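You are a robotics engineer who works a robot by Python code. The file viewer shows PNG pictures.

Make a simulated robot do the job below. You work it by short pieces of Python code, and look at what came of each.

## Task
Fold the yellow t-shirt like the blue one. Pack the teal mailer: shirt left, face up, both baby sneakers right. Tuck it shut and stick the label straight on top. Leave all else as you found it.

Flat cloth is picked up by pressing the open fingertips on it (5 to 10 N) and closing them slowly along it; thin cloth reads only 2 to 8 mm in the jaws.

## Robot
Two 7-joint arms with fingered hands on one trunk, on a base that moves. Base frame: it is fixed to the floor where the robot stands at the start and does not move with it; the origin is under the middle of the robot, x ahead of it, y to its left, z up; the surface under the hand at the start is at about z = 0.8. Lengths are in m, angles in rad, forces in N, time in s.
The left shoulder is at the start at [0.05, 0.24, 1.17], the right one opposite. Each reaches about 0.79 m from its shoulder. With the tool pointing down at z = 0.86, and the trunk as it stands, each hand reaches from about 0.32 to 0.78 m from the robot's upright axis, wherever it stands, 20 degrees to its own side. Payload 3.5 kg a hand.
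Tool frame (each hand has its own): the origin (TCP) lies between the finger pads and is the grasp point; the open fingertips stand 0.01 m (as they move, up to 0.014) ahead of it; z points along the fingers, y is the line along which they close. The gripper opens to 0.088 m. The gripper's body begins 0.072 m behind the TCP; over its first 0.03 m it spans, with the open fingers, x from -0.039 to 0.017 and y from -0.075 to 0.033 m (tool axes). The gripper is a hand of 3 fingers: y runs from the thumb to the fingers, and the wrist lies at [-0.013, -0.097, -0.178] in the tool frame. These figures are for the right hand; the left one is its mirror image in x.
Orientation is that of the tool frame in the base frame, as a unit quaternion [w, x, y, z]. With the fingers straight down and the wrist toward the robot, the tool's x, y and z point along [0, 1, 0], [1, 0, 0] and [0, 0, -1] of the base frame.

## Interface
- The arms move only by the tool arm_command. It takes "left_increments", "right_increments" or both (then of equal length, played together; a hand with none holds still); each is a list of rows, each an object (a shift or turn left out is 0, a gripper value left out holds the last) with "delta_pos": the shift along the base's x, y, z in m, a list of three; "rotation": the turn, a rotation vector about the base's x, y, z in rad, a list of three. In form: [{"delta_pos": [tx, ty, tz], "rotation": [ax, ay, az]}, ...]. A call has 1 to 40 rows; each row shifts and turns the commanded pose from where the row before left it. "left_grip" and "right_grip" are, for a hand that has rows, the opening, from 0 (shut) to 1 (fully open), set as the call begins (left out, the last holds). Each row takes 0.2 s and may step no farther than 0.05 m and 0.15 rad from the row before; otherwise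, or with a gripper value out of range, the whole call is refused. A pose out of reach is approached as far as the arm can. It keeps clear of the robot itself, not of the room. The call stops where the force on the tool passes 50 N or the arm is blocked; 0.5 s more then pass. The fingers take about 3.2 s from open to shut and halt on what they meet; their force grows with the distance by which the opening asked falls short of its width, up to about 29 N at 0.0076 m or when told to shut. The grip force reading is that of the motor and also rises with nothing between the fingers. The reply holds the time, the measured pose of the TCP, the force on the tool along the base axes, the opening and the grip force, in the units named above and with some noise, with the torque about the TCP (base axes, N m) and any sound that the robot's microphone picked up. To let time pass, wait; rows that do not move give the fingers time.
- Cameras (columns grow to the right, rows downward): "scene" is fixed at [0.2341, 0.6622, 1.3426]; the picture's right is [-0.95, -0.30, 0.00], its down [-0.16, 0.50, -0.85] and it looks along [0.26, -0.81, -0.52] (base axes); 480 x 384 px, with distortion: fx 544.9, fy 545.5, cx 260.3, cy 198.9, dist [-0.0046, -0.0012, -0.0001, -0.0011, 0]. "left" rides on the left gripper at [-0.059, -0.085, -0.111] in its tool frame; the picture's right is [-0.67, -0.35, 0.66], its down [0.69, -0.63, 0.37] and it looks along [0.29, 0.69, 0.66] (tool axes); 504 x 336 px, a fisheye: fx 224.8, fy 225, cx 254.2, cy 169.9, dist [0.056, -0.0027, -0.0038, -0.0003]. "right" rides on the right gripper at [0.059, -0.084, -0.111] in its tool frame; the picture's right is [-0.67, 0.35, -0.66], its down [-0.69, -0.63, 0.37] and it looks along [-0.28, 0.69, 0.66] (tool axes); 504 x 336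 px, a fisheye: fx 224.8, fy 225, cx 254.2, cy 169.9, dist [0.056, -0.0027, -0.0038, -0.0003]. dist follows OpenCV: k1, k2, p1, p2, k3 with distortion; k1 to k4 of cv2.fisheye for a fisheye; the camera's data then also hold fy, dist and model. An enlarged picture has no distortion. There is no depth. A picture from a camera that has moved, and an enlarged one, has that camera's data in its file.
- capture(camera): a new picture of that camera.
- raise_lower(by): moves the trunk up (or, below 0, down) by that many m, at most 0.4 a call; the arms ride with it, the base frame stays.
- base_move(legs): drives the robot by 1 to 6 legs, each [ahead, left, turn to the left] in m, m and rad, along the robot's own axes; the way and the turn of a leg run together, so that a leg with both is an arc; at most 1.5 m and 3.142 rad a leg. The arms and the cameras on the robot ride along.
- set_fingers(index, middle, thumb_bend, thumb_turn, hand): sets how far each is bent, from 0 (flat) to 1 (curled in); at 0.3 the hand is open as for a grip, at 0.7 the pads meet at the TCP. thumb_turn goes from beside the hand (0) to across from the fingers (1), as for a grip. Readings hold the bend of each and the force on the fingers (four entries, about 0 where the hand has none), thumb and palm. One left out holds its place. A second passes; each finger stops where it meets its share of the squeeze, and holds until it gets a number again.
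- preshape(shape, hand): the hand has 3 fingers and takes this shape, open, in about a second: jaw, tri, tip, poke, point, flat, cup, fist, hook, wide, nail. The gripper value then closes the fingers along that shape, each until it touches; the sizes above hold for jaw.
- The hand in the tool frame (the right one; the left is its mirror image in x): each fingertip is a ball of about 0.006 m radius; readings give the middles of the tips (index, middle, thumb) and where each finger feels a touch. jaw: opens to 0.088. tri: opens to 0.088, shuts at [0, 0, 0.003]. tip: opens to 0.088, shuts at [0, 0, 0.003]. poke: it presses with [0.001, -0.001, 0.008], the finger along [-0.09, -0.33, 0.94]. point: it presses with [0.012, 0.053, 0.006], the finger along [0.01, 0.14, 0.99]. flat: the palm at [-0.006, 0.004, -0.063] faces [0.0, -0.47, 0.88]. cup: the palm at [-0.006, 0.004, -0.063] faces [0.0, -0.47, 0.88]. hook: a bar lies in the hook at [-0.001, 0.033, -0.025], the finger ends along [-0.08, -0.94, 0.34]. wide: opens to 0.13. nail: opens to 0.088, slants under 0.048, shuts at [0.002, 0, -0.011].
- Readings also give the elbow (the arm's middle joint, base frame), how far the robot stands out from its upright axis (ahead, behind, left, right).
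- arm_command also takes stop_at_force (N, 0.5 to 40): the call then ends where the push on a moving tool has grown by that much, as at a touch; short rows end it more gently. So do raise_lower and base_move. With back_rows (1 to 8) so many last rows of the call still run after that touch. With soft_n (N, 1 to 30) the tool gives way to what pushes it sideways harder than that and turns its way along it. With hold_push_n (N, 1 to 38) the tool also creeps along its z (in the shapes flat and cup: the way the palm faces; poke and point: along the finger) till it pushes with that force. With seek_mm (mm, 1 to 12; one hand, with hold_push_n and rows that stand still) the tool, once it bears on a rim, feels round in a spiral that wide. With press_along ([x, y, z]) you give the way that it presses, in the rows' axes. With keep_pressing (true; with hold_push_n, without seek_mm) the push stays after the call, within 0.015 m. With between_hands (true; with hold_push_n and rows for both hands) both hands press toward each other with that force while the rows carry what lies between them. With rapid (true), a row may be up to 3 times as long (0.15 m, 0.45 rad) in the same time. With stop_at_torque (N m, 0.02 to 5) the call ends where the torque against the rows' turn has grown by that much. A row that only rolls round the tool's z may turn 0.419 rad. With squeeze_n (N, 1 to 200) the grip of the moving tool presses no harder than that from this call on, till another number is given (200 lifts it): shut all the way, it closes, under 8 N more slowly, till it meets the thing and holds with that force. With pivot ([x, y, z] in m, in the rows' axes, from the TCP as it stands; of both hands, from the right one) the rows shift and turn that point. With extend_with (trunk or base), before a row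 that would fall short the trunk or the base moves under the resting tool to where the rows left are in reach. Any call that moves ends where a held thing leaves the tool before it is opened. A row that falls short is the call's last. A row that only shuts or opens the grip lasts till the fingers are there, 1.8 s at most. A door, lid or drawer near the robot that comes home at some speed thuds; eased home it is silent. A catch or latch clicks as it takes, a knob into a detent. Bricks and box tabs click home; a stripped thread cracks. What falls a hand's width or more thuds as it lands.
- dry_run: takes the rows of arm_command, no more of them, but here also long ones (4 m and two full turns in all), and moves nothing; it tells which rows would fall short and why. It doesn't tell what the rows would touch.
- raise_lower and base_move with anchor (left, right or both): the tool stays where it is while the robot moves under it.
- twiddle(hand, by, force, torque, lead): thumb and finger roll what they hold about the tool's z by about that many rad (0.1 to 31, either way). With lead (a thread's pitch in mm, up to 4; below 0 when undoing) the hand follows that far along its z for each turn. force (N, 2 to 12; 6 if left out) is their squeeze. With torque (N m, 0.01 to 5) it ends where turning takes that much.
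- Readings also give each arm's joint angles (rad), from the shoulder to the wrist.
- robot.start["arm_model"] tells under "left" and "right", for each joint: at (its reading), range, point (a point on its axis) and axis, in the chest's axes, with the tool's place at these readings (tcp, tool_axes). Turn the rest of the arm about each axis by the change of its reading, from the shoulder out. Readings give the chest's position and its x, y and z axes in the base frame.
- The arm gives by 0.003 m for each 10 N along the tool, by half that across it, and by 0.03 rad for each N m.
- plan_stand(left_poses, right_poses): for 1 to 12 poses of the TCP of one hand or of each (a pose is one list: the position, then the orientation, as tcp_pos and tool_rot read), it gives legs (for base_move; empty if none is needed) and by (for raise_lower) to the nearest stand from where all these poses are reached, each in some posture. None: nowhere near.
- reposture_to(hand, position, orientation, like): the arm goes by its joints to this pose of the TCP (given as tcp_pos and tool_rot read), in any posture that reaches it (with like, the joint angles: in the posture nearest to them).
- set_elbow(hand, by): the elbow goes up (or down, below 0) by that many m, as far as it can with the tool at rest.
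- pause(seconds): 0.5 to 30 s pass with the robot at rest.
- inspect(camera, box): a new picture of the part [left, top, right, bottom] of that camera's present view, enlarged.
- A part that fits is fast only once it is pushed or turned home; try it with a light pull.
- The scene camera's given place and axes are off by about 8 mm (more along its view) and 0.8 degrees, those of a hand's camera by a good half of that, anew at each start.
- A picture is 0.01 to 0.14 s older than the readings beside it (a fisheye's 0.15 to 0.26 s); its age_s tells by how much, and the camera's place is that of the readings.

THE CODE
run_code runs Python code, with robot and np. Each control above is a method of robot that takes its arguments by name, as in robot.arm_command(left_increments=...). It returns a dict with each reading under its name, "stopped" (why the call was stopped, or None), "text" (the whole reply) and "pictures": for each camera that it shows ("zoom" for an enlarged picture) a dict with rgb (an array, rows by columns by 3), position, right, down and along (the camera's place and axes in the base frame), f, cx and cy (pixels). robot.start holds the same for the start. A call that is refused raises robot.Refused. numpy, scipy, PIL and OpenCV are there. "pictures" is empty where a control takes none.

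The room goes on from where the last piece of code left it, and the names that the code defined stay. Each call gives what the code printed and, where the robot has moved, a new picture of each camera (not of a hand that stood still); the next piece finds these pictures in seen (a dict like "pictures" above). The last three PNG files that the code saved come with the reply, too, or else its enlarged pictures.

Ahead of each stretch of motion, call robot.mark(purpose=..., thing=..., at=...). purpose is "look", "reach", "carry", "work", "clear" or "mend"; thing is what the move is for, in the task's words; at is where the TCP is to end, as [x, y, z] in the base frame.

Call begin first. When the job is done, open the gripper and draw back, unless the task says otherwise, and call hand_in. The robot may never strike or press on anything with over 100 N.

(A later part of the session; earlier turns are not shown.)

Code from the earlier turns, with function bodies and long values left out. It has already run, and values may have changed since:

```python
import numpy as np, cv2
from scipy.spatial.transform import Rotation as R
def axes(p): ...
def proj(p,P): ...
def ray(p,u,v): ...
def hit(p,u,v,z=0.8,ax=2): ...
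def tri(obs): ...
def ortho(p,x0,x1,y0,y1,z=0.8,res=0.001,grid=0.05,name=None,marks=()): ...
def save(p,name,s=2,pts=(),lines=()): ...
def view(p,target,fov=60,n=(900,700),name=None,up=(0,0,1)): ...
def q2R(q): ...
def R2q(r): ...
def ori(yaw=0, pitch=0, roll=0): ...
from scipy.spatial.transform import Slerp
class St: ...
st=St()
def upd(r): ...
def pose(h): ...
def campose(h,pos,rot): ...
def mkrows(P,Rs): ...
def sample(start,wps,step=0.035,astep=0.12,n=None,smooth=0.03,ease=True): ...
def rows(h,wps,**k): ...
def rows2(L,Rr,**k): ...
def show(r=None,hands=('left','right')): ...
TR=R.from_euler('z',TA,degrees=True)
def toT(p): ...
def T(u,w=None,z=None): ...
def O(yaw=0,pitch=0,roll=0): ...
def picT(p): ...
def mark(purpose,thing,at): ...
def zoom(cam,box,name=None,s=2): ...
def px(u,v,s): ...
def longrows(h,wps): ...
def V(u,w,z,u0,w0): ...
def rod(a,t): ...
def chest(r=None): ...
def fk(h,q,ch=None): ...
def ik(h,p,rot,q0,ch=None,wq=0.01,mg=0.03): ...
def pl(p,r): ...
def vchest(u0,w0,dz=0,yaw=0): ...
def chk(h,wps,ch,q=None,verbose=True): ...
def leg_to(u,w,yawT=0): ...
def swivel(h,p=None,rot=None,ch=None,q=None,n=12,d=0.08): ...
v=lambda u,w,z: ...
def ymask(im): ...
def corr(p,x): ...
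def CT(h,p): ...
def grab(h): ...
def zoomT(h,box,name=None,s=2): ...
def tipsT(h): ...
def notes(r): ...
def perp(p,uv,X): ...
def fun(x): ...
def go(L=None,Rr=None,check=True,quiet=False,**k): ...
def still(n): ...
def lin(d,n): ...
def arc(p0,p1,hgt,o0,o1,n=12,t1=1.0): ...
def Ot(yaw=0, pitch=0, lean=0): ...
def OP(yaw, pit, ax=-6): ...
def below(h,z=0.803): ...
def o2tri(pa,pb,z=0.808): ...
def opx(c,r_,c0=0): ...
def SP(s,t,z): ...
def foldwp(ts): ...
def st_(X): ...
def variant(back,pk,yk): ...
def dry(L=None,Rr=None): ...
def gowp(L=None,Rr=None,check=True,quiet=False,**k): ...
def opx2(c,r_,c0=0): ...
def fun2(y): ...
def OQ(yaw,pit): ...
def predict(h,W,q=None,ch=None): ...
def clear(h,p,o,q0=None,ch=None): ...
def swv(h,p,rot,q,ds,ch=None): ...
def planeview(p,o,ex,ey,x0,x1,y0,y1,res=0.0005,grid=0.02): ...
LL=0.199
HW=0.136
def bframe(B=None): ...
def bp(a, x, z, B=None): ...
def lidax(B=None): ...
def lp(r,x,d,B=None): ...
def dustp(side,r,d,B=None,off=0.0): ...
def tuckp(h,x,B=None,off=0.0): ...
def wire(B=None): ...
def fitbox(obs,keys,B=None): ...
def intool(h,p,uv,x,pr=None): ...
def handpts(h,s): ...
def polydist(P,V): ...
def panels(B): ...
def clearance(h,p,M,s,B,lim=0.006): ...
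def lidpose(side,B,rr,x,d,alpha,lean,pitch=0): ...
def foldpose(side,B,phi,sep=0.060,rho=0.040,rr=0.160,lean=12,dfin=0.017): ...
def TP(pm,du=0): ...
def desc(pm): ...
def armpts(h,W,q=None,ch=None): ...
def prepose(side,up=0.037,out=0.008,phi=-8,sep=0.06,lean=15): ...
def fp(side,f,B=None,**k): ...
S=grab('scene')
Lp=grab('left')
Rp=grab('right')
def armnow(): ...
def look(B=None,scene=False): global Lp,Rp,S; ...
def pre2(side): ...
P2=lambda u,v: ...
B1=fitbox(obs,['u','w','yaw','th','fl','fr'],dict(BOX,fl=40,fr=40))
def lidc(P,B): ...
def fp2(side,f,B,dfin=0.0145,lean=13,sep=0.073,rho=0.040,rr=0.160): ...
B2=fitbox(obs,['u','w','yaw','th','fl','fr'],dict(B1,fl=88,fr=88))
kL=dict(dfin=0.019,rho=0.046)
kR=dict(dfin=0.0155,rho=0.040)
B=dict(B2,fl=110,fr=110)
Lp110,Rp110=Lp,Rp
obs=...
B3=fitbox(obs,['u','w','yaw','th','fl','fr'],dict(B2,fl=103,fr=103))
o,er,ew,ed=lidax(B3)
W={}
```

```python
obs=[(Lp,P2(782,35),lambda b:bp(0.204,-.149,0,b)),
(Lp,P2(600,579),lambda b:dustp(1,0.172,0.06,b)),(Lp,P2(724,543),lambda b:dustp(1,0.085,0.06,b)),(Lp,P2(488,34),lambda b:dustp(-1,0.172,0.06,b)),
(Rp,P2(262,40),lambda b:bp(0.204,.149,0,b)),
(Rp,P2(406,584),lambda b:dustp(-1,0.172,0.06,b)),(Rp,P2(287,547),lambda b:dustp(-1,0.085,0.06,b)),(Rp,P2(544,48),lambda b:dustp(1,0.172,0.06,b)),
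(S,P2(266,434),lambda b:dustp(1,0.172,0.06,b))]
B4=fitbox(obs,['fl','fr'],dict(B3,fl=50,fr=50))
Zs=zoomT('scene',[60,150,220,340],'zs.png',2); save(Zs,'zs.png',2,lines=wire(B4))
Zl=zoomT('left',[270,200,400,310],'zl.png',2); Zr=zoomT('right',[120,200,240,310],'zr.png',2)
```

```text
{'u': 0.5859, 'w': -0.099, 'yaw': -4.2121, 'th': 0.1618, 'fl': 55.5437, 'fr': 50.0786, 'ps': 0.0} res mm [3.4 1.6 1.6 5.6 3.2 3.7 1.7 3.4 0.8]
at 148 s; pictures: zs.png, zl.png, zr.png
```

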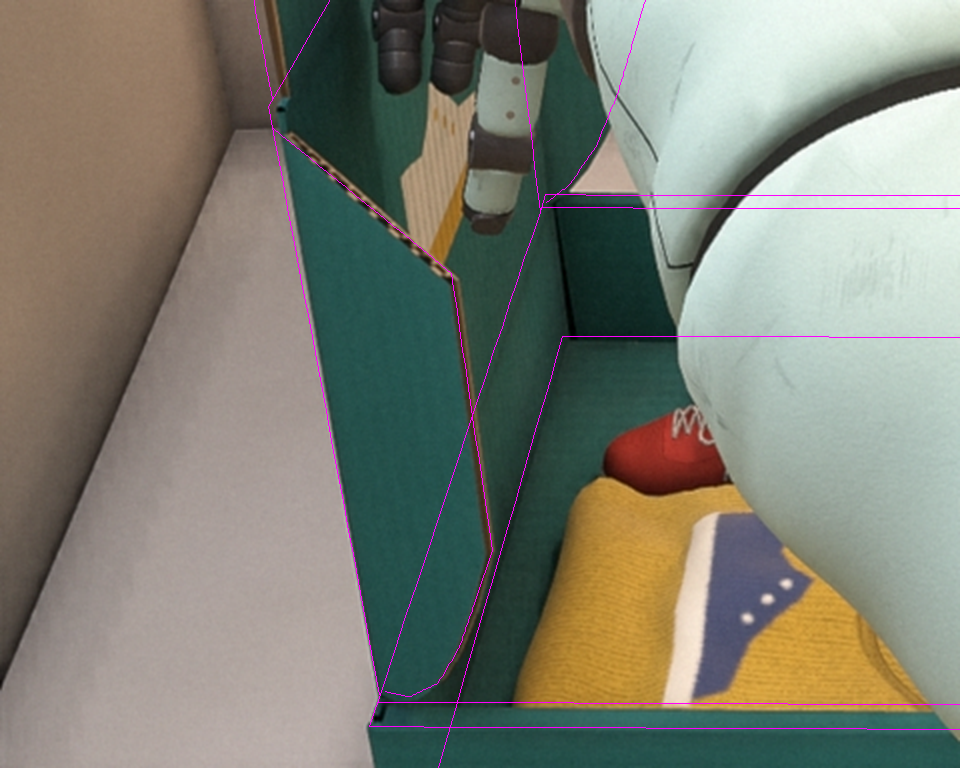

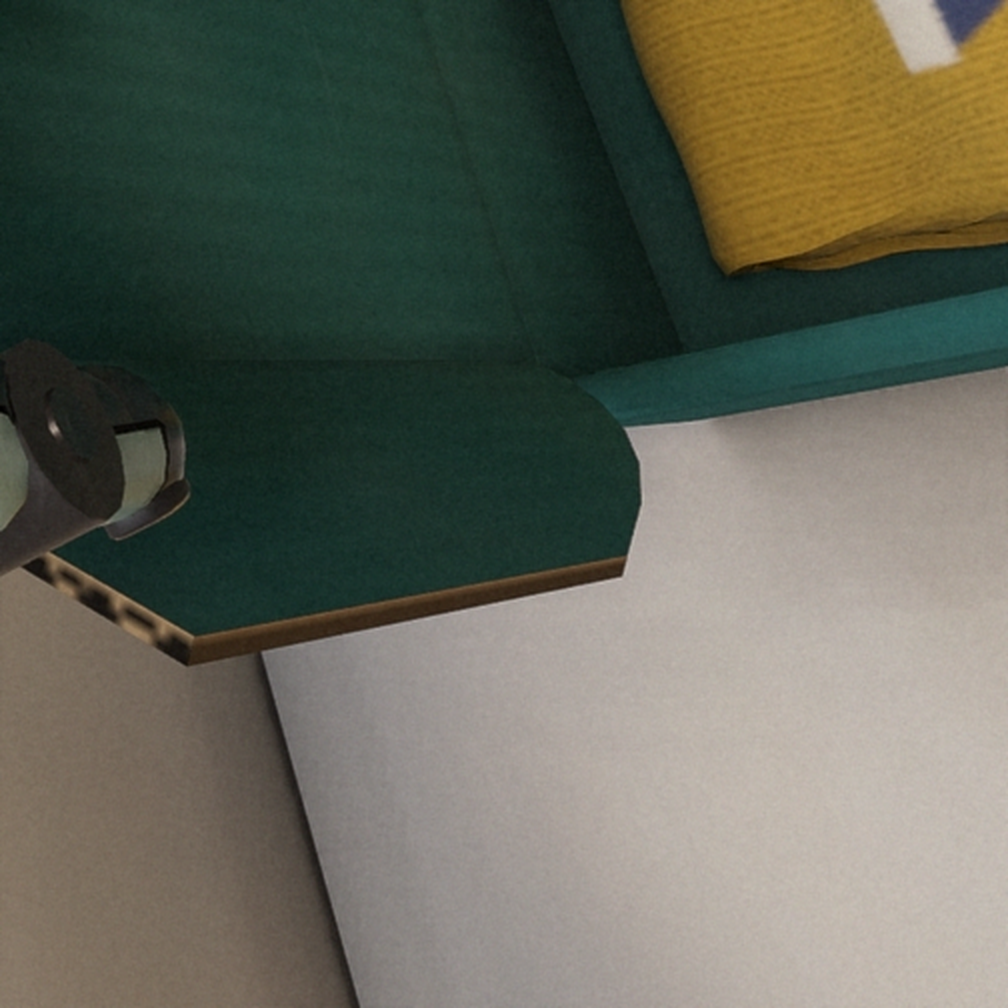

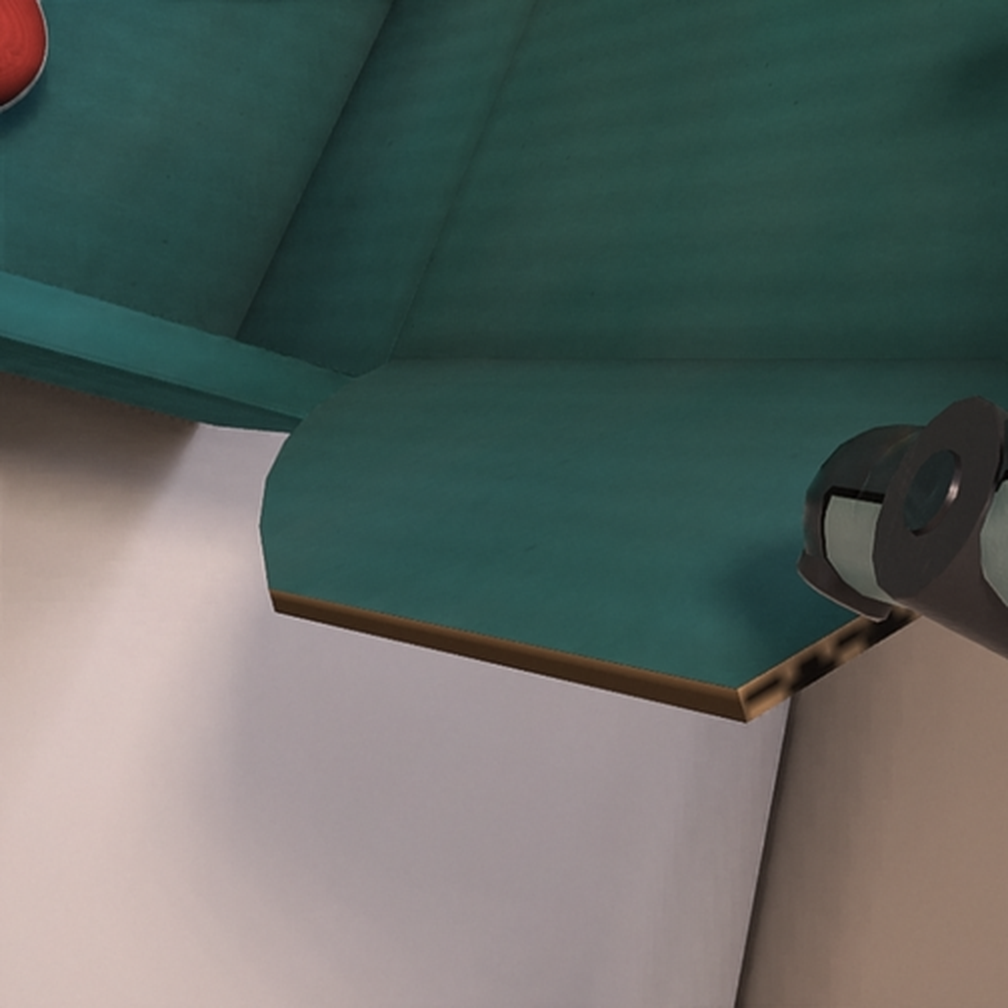

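```python
BOX=dict(B4)
def Mof(o): return (TR.inv()*o).as_matrix()
def ftip(h):
    t=np.array(st.r[h+'_fingertips']); return (t[0]+t[1])/2
oC=O(-12,70); MC=Mof(oC); ftL=ftip('left'); print(ftL)
XC=0.06
def creasept(psi,th=5,B=None):
    B=dict(B or BOX,th=th); f=np.radians(psi)
    if psi<64: r_,d=LL+0.061*np.cos(f)+0.002*np.sin(f)-0.001,0.061*np.sin(f)-0.002*np.cos(f)-0.0175
    else: r_,d=LL+0.045*np.cos(f)+0.009*np.sin(f),0.045*np.sin(f)-0.009*np.cos(f)
    return lp(r_,XC,d,B)
def atTip(p,o,t): return (T(p-Mof(o)@t),o)
for psi,th in ((0,0),(5,4),(25,5),(45,5),(64,5),(82,4),(100,3)):
    w=atTip(creasept(psi,th),oC,ftL); print(psi,np.round(toT(w[0]),3),clearance('left',toT(w[0]),MC,0.038,dict(BOX,th=th,ps=psi)))
pre=creasept(0,0)+[0,0,0.016]
p0,o0=pose('left')
mid=Slerp([0,1],R.concatenate([o0,oC]))
Lw=[(p0+T(-0.03,-0.01,0.02),mid(0.3)),(atTip(pre+[-0.05,0,0.002],oC,ftL)[0],mid(0.85)),atTip(pre+[-0.02,0,0.004],oC,ftL),atTip(pre,oC,ftL)]
oR=Ot(8,5,-17); print(Mof(oR).round(2))
def rwait(): return dustp(-1,0.205,0.036,BOX,off=0.020)
p1,o1=pose('right'); midR=Slerp([0,1],R.concatenate([o1,oR]))
Rw=[(p1+T(-0.018,-0.005,0.022),midR(0.25)),(T(rwait()+[-0.025,0.008,0.004]),midR(0.75)),(T(rwait()),oR)]
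n=max(len(rows('left',Lw)),len(rows('right',Rw))); print(n)
P,Q=sample(pose('left'),Lw,n=n)
for p,o in zip(P,Q): print('L',np.round(toT(p),3),clearance('left',toT(p),Mof(o),0.038,BOX,lim=0.010))
out,q=armpts('left',list(zip(P,Q))[::2]+[atTip(creasept(s,t),oC,ftL) for s,t in ((0,0),(45,5),(100,3))]); print(out,q)
P,Q=sample(pose('right'),Rw,n=n)
for i,(p,o) in enumerate(zip(P,Q)): s=max(0.008,0.037-0.0027*i); print('R',np.round(toT(p),3),round(s,3),clearance('right',toT(p),Mof(o),s,BOX,lim=0.010))
print(armpts('right',list(zip(P,Q))[::2]+[Rw[-1]]))
```

```text
[0.0019 0.0371 0.004 ]
0 [ 0.593 -0.039  1.097] ['index/tuck -1', 'middle/tuck -1', 'thumbtip/lid 0', 'thumbtip/tuck 5']
5 [ 0.57  -0.037  1.097] ['index/tuck 0', 'middle/tuck 1']
25 [ 0.545 -0.035  1.09 ] ['index/tuck 1', 'middle/tuck 2']
45 [ 0.529 -0.034  1.077] ['index/tuck 2', 'middle/tuck 2']
64 [ 0.518 -0.033  1.06 ] ['indextip/tuck 2', 'index/tuck 2', 'middletip/tuck 3', 'middle/tuck 3']
82 [ 0.516 -0.033  1.048] ['indextip/tuck 3', 'middletip/tuck 3']
100 [ 0.518 -0.033  1.035] ['indextip/tuck 3', 'middletip/tuck 3']
[[-0.16  0.99  0.04]
 [ 0.94  0.14  0.3 ]
 [ 0.29  0.09 -0.95]]
14
L [0.553 0.025 1.056] ['thumbtip/dustL 9']
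L [0.549 0.023 1.059] []
L [0.541 0.021 1.064] []
L [0.533 0.018 1.069] []
L [0.526 0.015 1.075] []
L [0.525 0.009 1.08 ] []
L [0.528 0.001 1.086] []
L [ 0.531 -0.007  1.092] []
L [ 0.534 -0.015  1.097] []
L [ 0.537 -0.023  1.103] []
L [ 0.54  -0.031  1.108] []
L [ 0.546 -0.037  1.113] []
L [ 0.558 -0.039  1.115] []
L [ 0.577 -0.039  1.115] []
L [ 0.593 -0.039  1.113] ['thumbtip/lid 2', 'thumbtip/tuck -1']
[[ 0.385  0.363  1.16   0.286  0.108  1.423  1.613 -1.409  0.001  0.   ]
 [ 0.381  0.382  1.142  0.3    0.118  1.627  1.371 -1.352  0.008  0.   ]
 [ 0.374  0.39   1.109  0.304  0.122  1.826  1.042 -1.377  0.009  0.   ]
 [ 0.365  0.377  1.076  0.289  0.111  1.888  0.706 -1.4    0.006  0.   ]
 [ 0.354  0.354  1.048  0.265  0.089  1.876  0.359 -1.406  0.006  0.   ]
 [ 0.342  0.327  1.029  0.237  0.059  1.802  0.019 -1.418  0.007  0.   ]
 [ 0.334  0.302  1.022  0.211  0.028  1.645 -0.292 -1.427  0.008  0.   ]
 [ 0.336  0.29   1.029  0.202  0.015  1.458 -0.441 -1.379  0.008  0.   ]
 [ 0.332  0.291  1.023  0.203  0.015  1.437 -0.475 -1.374  0.001  0.   ]
 [ 0.308  0.299  0.987  0.207  0.02   1.643 -0.507 -1.519  0.006  0.   ]
 [ 0.295  0.304  0.97   0.211  0.021  1.603 -0.591 -1.529  0.003  0.   ]] [ 0.95294556  0.0404297  -1.162096    1.60272105 -0.59064847 -1.52876521  1.89813719]
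R [ 0.542 -0.22   1.055] 0.037 ['middletip/lid 6', 'middle/lid 6', 'middle/tuck 6', 'thumbtip/dustR 5']
R [ 0.539 -0.221  1.059] 0.034 ['middletip/lid 9', 'middle/lid 8', 'middle/tuck 8']
R [ 0.533 -0.223  1.065] 0.032 []
R [ 0.528 -0.225  1.072] 0.029 []
R [ 0.526 -0.228  1.076] 0.026 []
R [ 0.526 -0.233  1.078] 0.023 []
R [ 0.527 -0.239  1.078] 0.021 ['middle/tuck 6']
R [ 0.528 -0.245  1.078] 0.018 ['middle/tuck 5']
R [ 0.53  -0.251  1.079] 0.015 ['middle/tuck 10']
R [ 0.531 -0.256  1.079] 0.013 []
R [ 0.534 -0.261  1.079] 0.01 []
R [ 0.539 -0.265  1.079] 0.008 []
R [ 0.546 -0.268  1.078] 0.008 []
R [ 0.554 -0.27   1.077] 0.008 []
R [ 0.558 -0.272  1.076] 0.008 []
(array([[ 0.236, -0.363,  1.091, -0.358, -0.299,  1.626,  2.111, -1.82 ,  0.   ,  0.   ],
       [ 0.226, -0.371,  1.097, -0.366, -0.304,  1.665,  2.114, -1.776,  0.003,  0.   ],
       [ 0.213, -0.38 ,  1.103, -0.375, -0.311,  1.698,  2.108, -1.72 ,  0.003,  0.   ],
       [ 0.205, -0.385,  1.106, -0.382, -0.323,  1.689,  2.081, -1.666,  0.002,  0.   ],
       [ 0.197, -0.389,  1.108, -0.389, -0.335,  1.675,  2.051, -1.616,  0.002,  0.   ],
       [ 0.191, -0.392,  1.111, -0.395, -0.345,  1.658,  2.018, -1.568,  0.002,  0.   ],
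       [ 0.194, -0.391,  1.112, -0.396, -0.349,  1.624,  1.964, -1.528,  0.002,  0.   ],
       [ 0.199, -0.389,  1.113, -0.395, -0.351,  1.591,  1.917, -1.502,  0.002,  0.   ],
       [ 0.199, -0.389,  1.113, -0.395, -0.351,  1.591,  1.917, -1.502,  0.   ,  0.   ]]), array([ 0.67442339,  1.25277582, -0.07476674,  1.59141265,  1.91697321, -1.50161567,  0.65441899]))
at 148 s; pictures: none, as the robot has not moved
```

```python
qR=np.array(st.r['right_joint angles'])
qs=swv('right',*pose('right'),qR,[-0.2,-0.4,-0.6,-0.8])
def ypose(side,th,phi,o,rr=0.16,rho=0.035,off=0.013):
    B=dict(BOX,th=th,fl=phi,fr=phi); return (T(dustp(side,rr,rho,B,off=off)),o)
for q in qs[1:3]:
    P,Q=sample(pose('right'),Rw,n=n)
    print(armpts('right',list(zip(P,Q))[::3]+[Rw[-1]]+[ypose(-1,t,f,oR) for t,f in ((0,50),(5,90),(25,93),(50,93),(73,93))],q=q)[0])
```

```text
-0.20 [ 0.78  1.01 -0.02  1.63  2.09 -1.96 -0.16] elb [ 0.245 -0.349  1.072] err 0.000
-0.40 [ 0.78  0.92  0.07  1.63  2.08 -2.1  -0.1 ] elb [ 0.254 -0.334  1.055] err 0.000
-0.60 [ 0.79  0.83  0.16  1.63  2.08 -2.24 -0.03] elb [ 0.264 -0.316  1.041] err 0.000
-0.80 [ 0.81  0.74  0.23  1.63  2.09 -2.39  0.04] elb [ 0.274 -0.298  1.03 ] err 0.000
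[[ 0.254 -0.334  1.055 -0.337 -0.299  1.625  2.079 -2.096  0.     0.   ]
 [ 0.24  -0.348  1.061 -0.349 -0.307  1.687  2.082 -2.031  0.004  0.   ]
 [ 0.229 -0.357  1.063 -0.361 -0.323  1.69   2.038 -1.961  0.003  0.   ]
 [ 0.219 -0.363  1.064 -0.371 -0.34   1.669  1.978 -1.897  0.002  0.   ]
 [ 0.22  -0.363  1.065 -0.374 -0.349  1.625  1.889 -1.836  0.002  0.   ]
 [ 0.224 -0.36   1.065 -0.373 -0.351  1.592  1.833 -1.805  0.001  0.   ]
 [ 0.211 -0.352  1.035 -0.365 -0.345  1.635  1.74  -1.738  0.003  0.   ]
 [ 0.189 -0.359  1.025 -0.363 -0.323  1.805  1.742 -1.732  0.005  0.   ]
 [ 0.139 -0.363  1.001 -0.363 -0.317  2.     1.733 -1.715  0.007  0.   ]
 [ 0.081 -0.342  0.961 -0.347 -0.314  2.128  1.641 -1.663  0.006  0.   ]
 [ 0.046 -0.307  0.929 -0.322 -0.313  2.107  1.51  -1.571  0.006  0.   ]]
[[ 0.264 -0.316  1.041 -0.324 -0.299  1.626  2.078 -2.24   0.     0.   ]
 [ 0.251 -0.331  1.046 -0.337 -0.307  1.688  2.082 -2.175  0.004  0.   ]
 [ 0.241 -0.34   1.047 -0.349 -0.323  1.692  2.032 -2.108  0.003  0.   ]
 [ 0.233 -0.346  1.047 -0.359 -0.34   1.671  1.964 -2.046  0.002  0.   ]
 [ 0.234 -0.345  1.047 -0.361 -0.349  1.627  1.864 -1.985  0.002  0.   ]
 [ 0.238 -0.342  1.047 -0.36  -0.351  1.594  1.802 -1.953  0.001  0.   ]
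 [ 0.225 -0.332  1.016 -0.349 -0.345  1.637  1.708 -1.887  0.003  0.   ]
 [ 0.202 -0.337  1.004 -0.347 -0.323  1.807  1.727 -1.89   0.005  0.   ]
 [ 0.152 -0.34   0.977 -0.347 -0.317  2.003  1.736 -1.88   0.006  0.   ]
 [ 0.095 -0.315  0.937 -0.328 -0.314  2.131  1.655 -1.834  0.006  0.   ]
 [ 0.059 -0.276  0.907 -0.299 -0.313  2.111  1.519 -1.739  0.007  0.   ]]
at 148 s; pictures: none, as the robot has not moved
```

```python
mark('reach','front flap of the mailer',pose('left')[0])
r=upd(robot.base_move(legs=[[0.0,0.073,0.0]],anchor='both')); show(); notes(r); armnow()
look()
```

```text
t 149.8 stopped None base [-0.0534, 0.1885, 0.362] trunk [-0.249, 0.205]
  left T [0.5529 0.0268 1.0561] yaw/pitch/roll [-71.7  -0.1  13.2] F [1.5 1.4 0.2] w 0.0656 gf 0.1 ff [0.1, 0.1, 0.0, 0.0, 0.1, 0.0] elbT [0.378 0.367 1.173]
  right T [ 0.5418 -0.2188  1.056 ] yaw/pitch/roll [ 66.5   0.1 -12.9] F [-0.7 -0.3  1.1] w 0.0619 gf 0.0 ff [0.1, 0.1, 0.0, 0.0, 0.0, 0.0] elbT [ 0.22  -0.298  1.101]
NOTES ['stops so far: 1']
left q [ 1.639  0.201 -0.986  1.169  1.564 -1.365  0.33 ] elbow/fore/wrist [0.378 0.365 1.173] [0.434 0.289 1.189] [0.493 0.109 1.234]
right q [ 0.738  1.152 -0.016  1.443  2.21  -1.908 -0.393] elbow/fore/wrist [ 0.22  -0.299  1.1  ] [ 0.308 -0.316  1.136] [ 0.475 -0.298  1.233]
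at 150 s; pictures: scene, l.png, r.png
```

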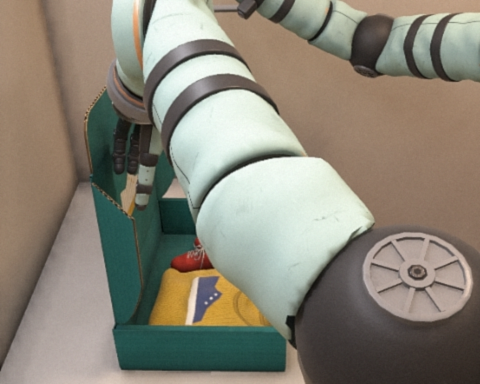

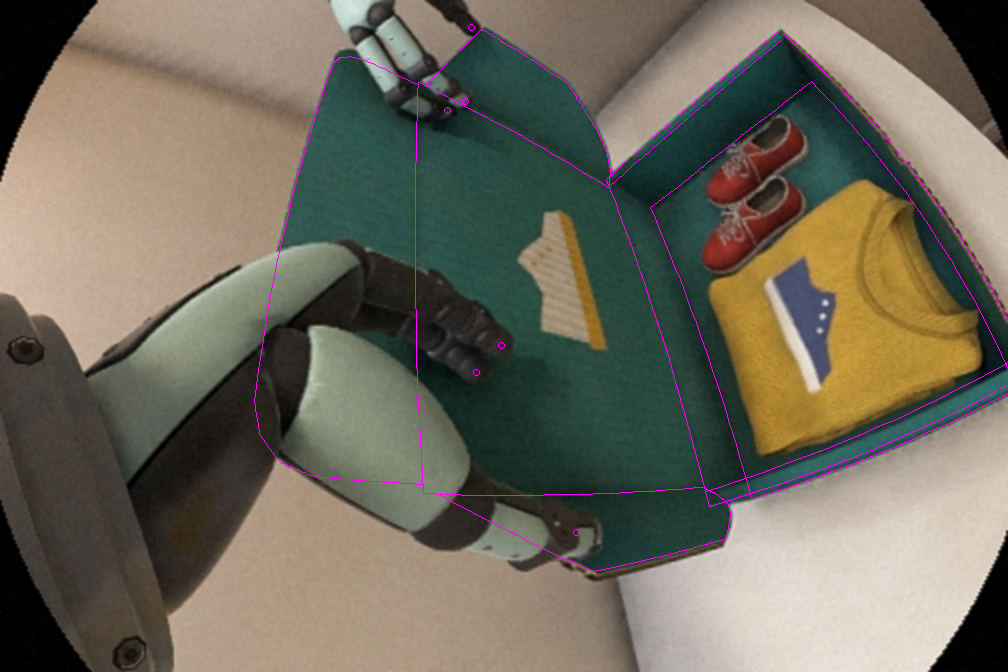

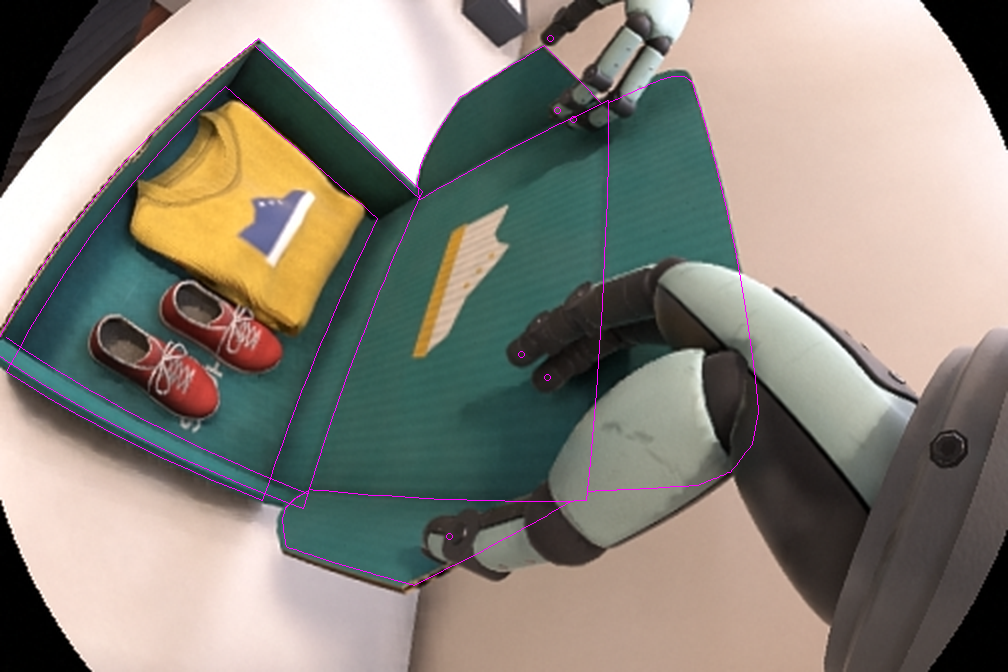

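```python
oC=O(-12,67); MC=Mof(oC); XC=0.05
pre=creasept(0,0)+[0,0,0.014]
p0,o0=pose('left'); mid=Slerp([0,1],R.concatenate([o0,oC]))
Lw=[(p0+T(-0.03,-0.01,0.02),mid(0.3)),(atTip(pre+[-0.05,0,0.002],oC,ftL)[0],mid(0.85)),atTip(pre+[-0.02,0,0.004],oC,ftL),atTip(pre+[-0.001,0,0],oC,ftL)]
oR=Ot(8,5,-15)
p1,o1=pose('right'); midR=Slerp([0,1],R.concatenate([o1,oR]))
Rw=[(p1+T(-0.024,-0.005,0.022),midR(0.25)),(T(rwait()+[-0.032,0.004,0.004]),midR(0.75)),(T(rwait()),oR)]
n=15
P,Q=sample(pose('left'),Lw,n=n)
print([clearance('left',toT(p),Mof(o),0.038,BOX,lim=0.008) for p,o in zip(P,Q)])
out,q=armpts('left',list(zip(P,Q))[::3]+[atTip(creasept(s,t),oC,ftL) for s,t in ((0,0),(45,5),(100,3))]); print(out,q)
P,Q=sample(pose('right'),Rw,n=n)
print([clearance('right',toT(p),Mof(o),max(0.008,0.037-0.0027*i),BOX,lim=0.008) for i,(p,o) in enumerate(zip(P,Q))])
outR=armpts('right',list(zip(P,Q))[::3]+[Rw[-1]]+[ypose(-1,t,f,oR) for t,f in ((0,50),(5,90),(25,93),(50,93),(73,93))])[0]; print(outR)
if outR[:7,[1,3]].min()>-0.358 and out[:,-2].max()<1:
    mark('reach','front flap of the mailer',Lw[-1][0])
    r=go(Lw,Rw,n=n,right_grip=0.03); armnow(); look(scene=True)
```

```text
[[], [], [], [], [], [], [], [], [], [], [], [], [], [], [], ['thumbtip/lid 5', 'thumbtip/tuck 4']]
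[[ 0.378  0.365  1.172  0.289  0.11   1.156  1.565 -1.36   0.001  0.   ]
 [ 0.38   0.393  1.142  0.307  0.122  1.482  1.182 -1.325  0.014  0.   ]
 [ 0.37   0.385  1.102  0.295  0.112  1.634  0.728 -1.38   0.009  0.   ]
 [ 0.354  0.352  1.076  0.261  0.077  1.578  0.284 -1.403  0.007  0.   ]
 [ 0.335  0.311  1.068  0.219  0.03   1.38  -0.104 -1.457  0.011  0.   ]
 [ 0.326  0.284  1.08   0.197  0.006  1.065 -0.323 -1.417  0.017  0.   ]
 [ 0.324  0.284  1.075  0.197  0.006  1.039 -0.346 -1.409  0.002  0.   ]
 [ 0.309  0.296  1.035  0.203  0.01   1.286 -0.365 -1.597  0.01   0.   ]
 [ 0.297  0.298  1.016  0.205  0.011  1.245 -0.426 -1.611  0.003  0.   ]] [ 1.15690932 -0.19834412 -1.21933289  1.24524901 -0.42625973 -1.61140773  2.04042292]
[['middletip/lid 6', 'middle/lid 6', 'middle/tuck 6', 'thumbtip/dustR 7'], [], [], [], [], [], [], [], [], [], [], [], [], [], [], []]
[[ 0.223 -0.297  1.1   -0.314 -0.297  1.435  2.2   -1.907  0.     0.   ]
 [ 0.202 -0.311  1.107 -0.326 -0.303  1.512  2.211 -1.828  0.006  0.   ]
 [ 0.187 -0.318  1.113 -0.337 -0.318  1.517  2.187 -1.746  0.003  0.   ]
 [ 0.179 -0.322  1.117 -0.345 -0.336  1.48   2.145 -1.673  0.002  0.   ]
 [ 0.179 -0.323  1.12  -0.349 -0.346  1.433  2.084 -1.603  0.002  0.   ]
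 [ 0.193 -0.317  1.121 -0.345 -0.345  1.371  1.997 -1.554  0.004  0.   ]
 [ 0.193 -0.317  1.121 -0.345 -0.345  1.371  1.997 -1.554  0.     0.   ]
 [ 0.183 -0.316  1.096 -0.341 -0.339  1.421  1.92  -1.465  0.004  0.   ]
 [ 0.153 -0.325  1.092 -0.341 -0.317  1.61   1.904 -1.417  0.008  0.   ]
 [ 0.101 -0.33   1.072 -0.342 -0.312  1.805  1.868 -1.382  0.011  0.   ]
 [ 0.05  -0.317  1.035 -0.332 -0.308  1.93   1.772 -1.33   0.007  0.   ]
 [ 0.027 -0.294  0.999 -0.314 -0.307  1.915  1.662 -1.26   0.004  0.   ]]
t 153.2 stopped None base [-0.0533, 0.1882, 0.362] trunk [-0.249, 0.205]
  left T [ 0.5897 -0.0502  1.1117] yaw/pitch/roll [-12.   67.2  -0.1] F [-0.9 -2.1  1.5] w 0.0657 gf 0.0 ff [0.0, 0.1, 0.0, 0.1, 0.1, 0.0] elbT [0.34  0.288 1.117]
  right T [ 0.5577 -0.273   1.0753] yaw/pitch/roll [ 9.5  5.4 15. ] F [ 1.6 -1.6  0.1] w 0.005 gf 0.0 ff [0.1, 0.0, 0.0, 0.0, 0.0, 0.1] elbT [ 0.187 -0.319  1.128]
NOTES ["left joints allow a turn about the tool's z of: [1.571, -0.175]", "right joints allow a turn about the tool's z of: [2.094, -1.047]", 'stops so far: 1']
left q [ 1.55  -0.113 -1.283  1.084 -0.065 -1.552  2.162] elbow/fore/wrist [0.341 0.285 1.117] [0.376 0.197 1.105] [0.393 0.003 1.093]
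right q [ 0.651  1.304 -0.033  1.386  2.014 -1.522  0.414] elbow/fore/wrist [ 0.188 -0.323  1.126] [ 0.275 -0.35   1.156] [ 0.452 -0.348  1.236]
at 153 s; pictures: scene, right, left, s.png, l.png, r.png
```

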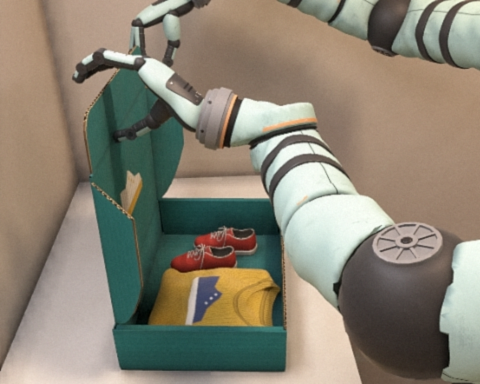

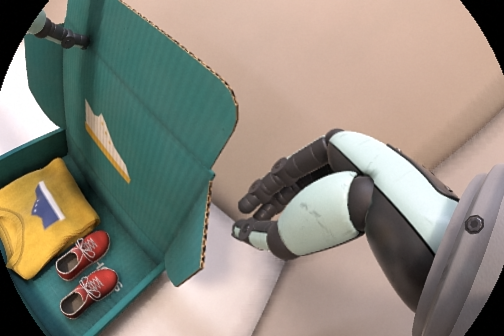

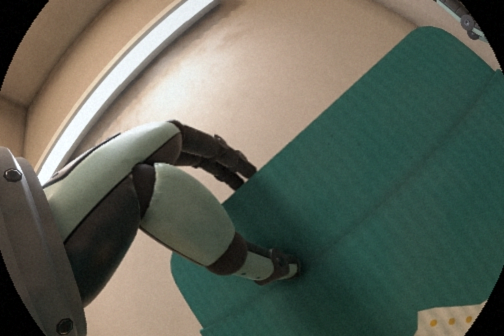

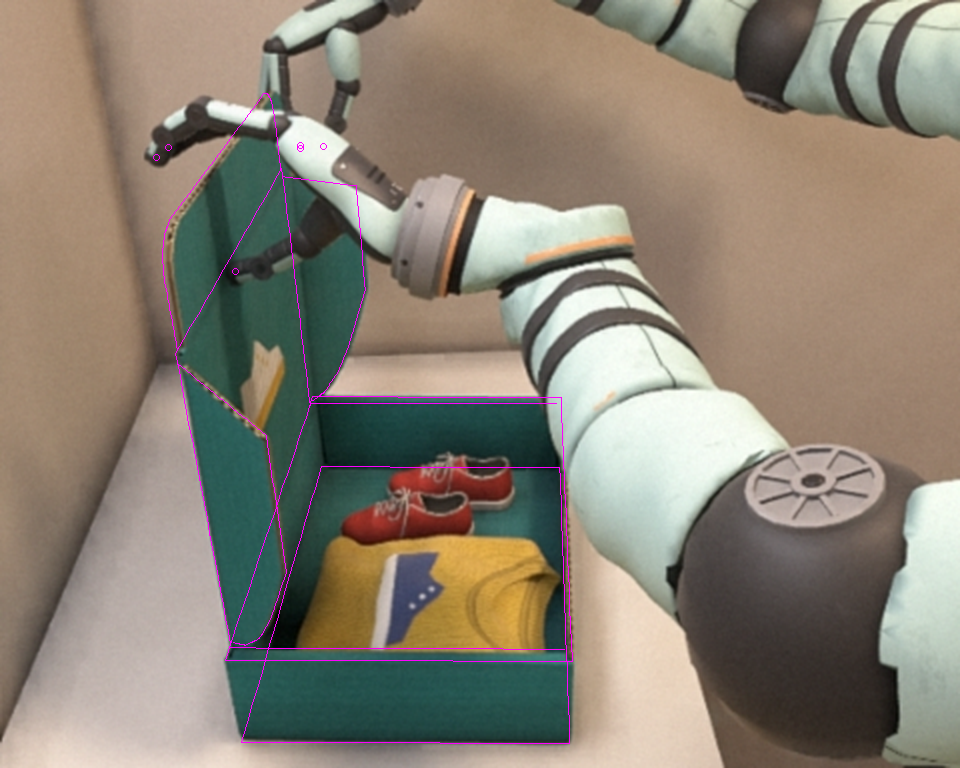

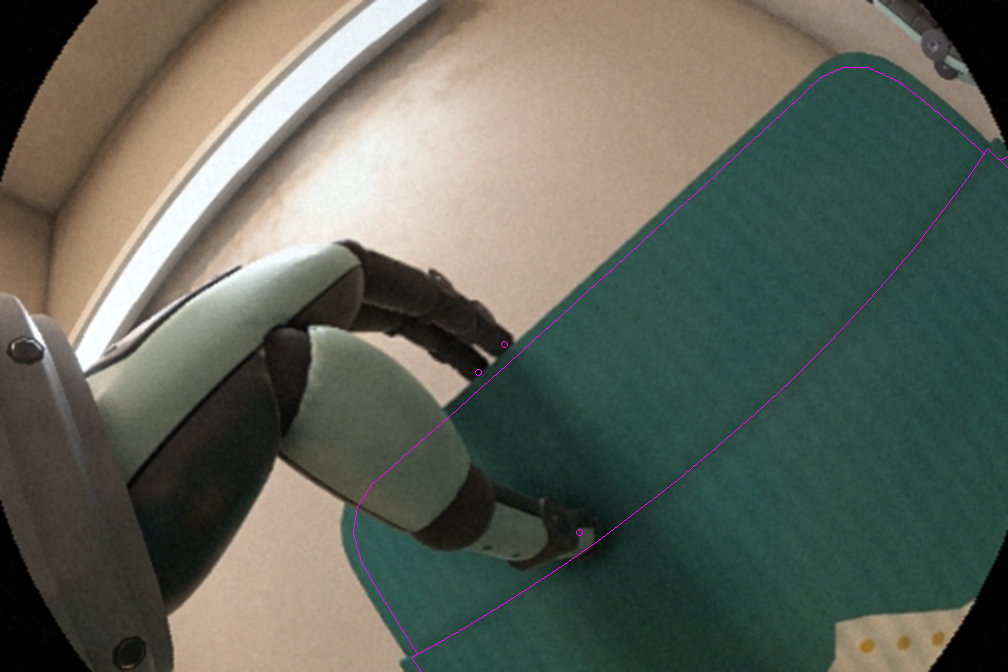

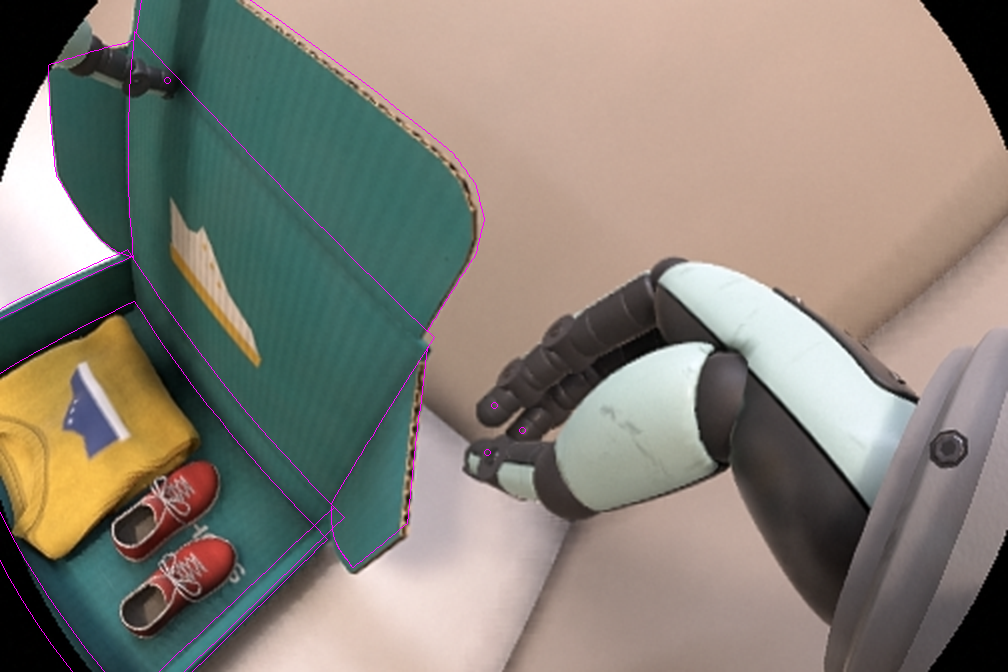

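```python
W=[atTip(creasept(s,t),oC,ftL) for s,t in ((0,1.5),(8,3.5),(25,4.5),(38,5),(52,5),(64,5))]
mark('work','front flap of the mailer',W[-1][0])
r=gowp(W,None); print(st.r['left_touch'])
look(dict(BOX,th=5,ps=62),scene=True)
```

```text
t 154.8 stopped None base [-0.0534, 0.1882, 0.362] trunk [-0.249, 0.205]
  left T [ 0.5099 -0.0422  1.067 ] yaw/pitch/roll [-12.1  67.6  -0.3] F [-5.3  0.  19.2] w 0.0653 gf 0.1 ff [18.0, 0.0, 0.0, 0.1, 0.0, 0.1] elbT [0.339 0.294 1.103]
  right T [ 0.5554 -0.2724  1.0768] yaw/pitch/roll [ 9.6  5.6 14.8] F [1.8 0.4 0.2] w 0.005 gf 0.0 ff [0.1, 0.0, 0.0, 0.1, 0.0, 0.0] elbT [ 0.19  -0.318  1.127]
NOTES ["left joints allow a turn about the tool's z of: [1.396, -0.349]", 'stops so far: 1']
[[-0.0071, 0.0379, -0.031], None, None]
at 155 s; pictures: scene, left, s.png, l.png, r.png
```

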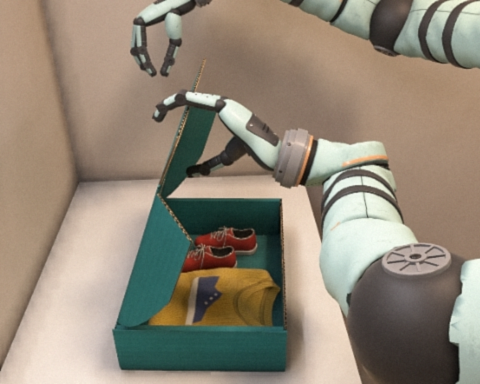

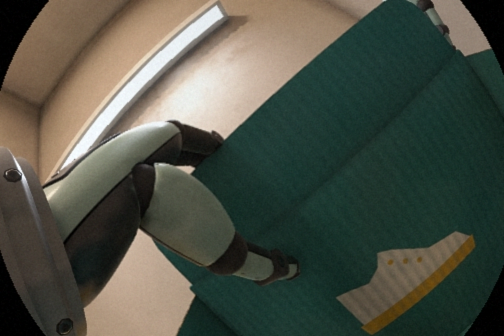

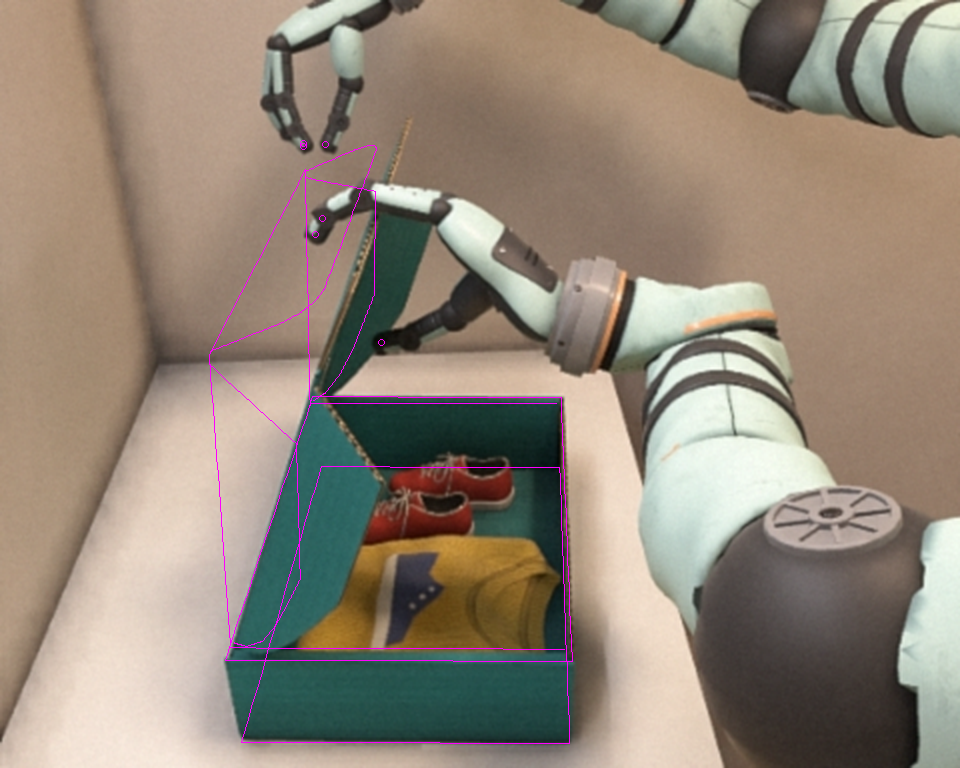

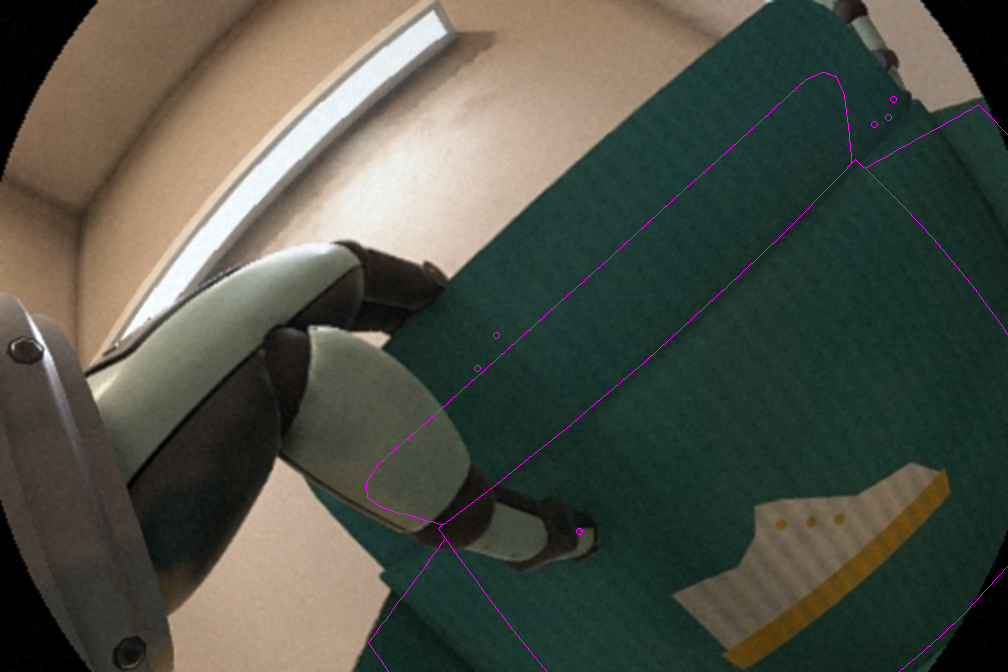

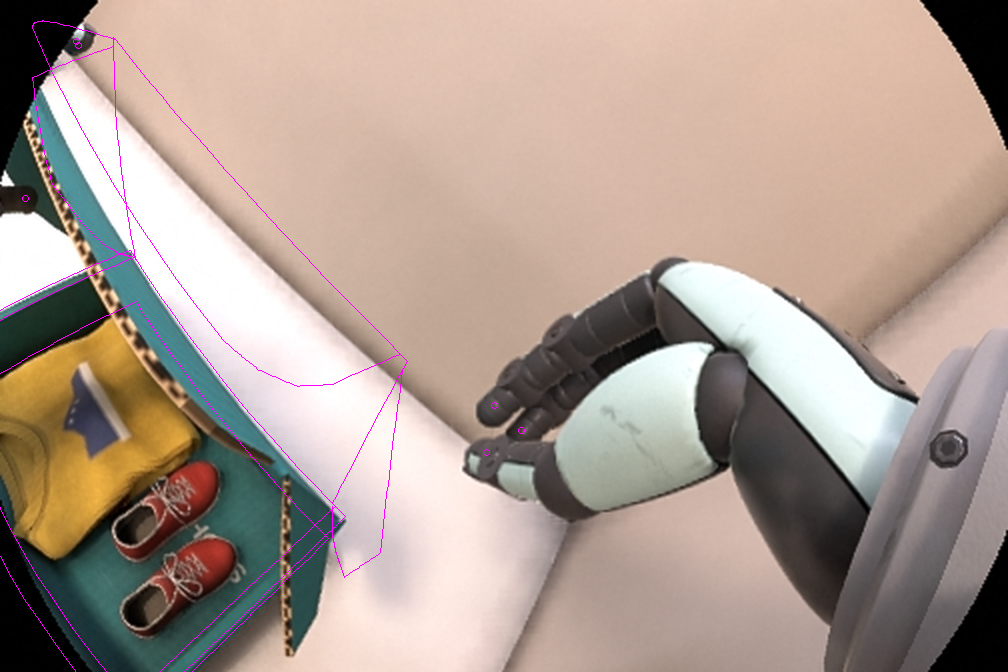

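```python
Zs=zoomT('scene',[100,40,300,340],'zs.png',2)
Bt=dict(BOX,th=22,ps=3)
save(Zs,'zs.png',2,lines=wire(Bt)); save(Lp,'l.png',2,lines=wire(Bt)); save(Rp,'r.png',2,lines=wire(Bt))
print(lidc(tipsT('left'),Bt))
```

```text
[[ 0.2404  0.0435 -0.0293]
 [ 0.236   0.0577 -0.0299]
 [ 0.1825  0.0525  0.0249]]
at 155 s; pictures: zs.png, l.png, r.png
```

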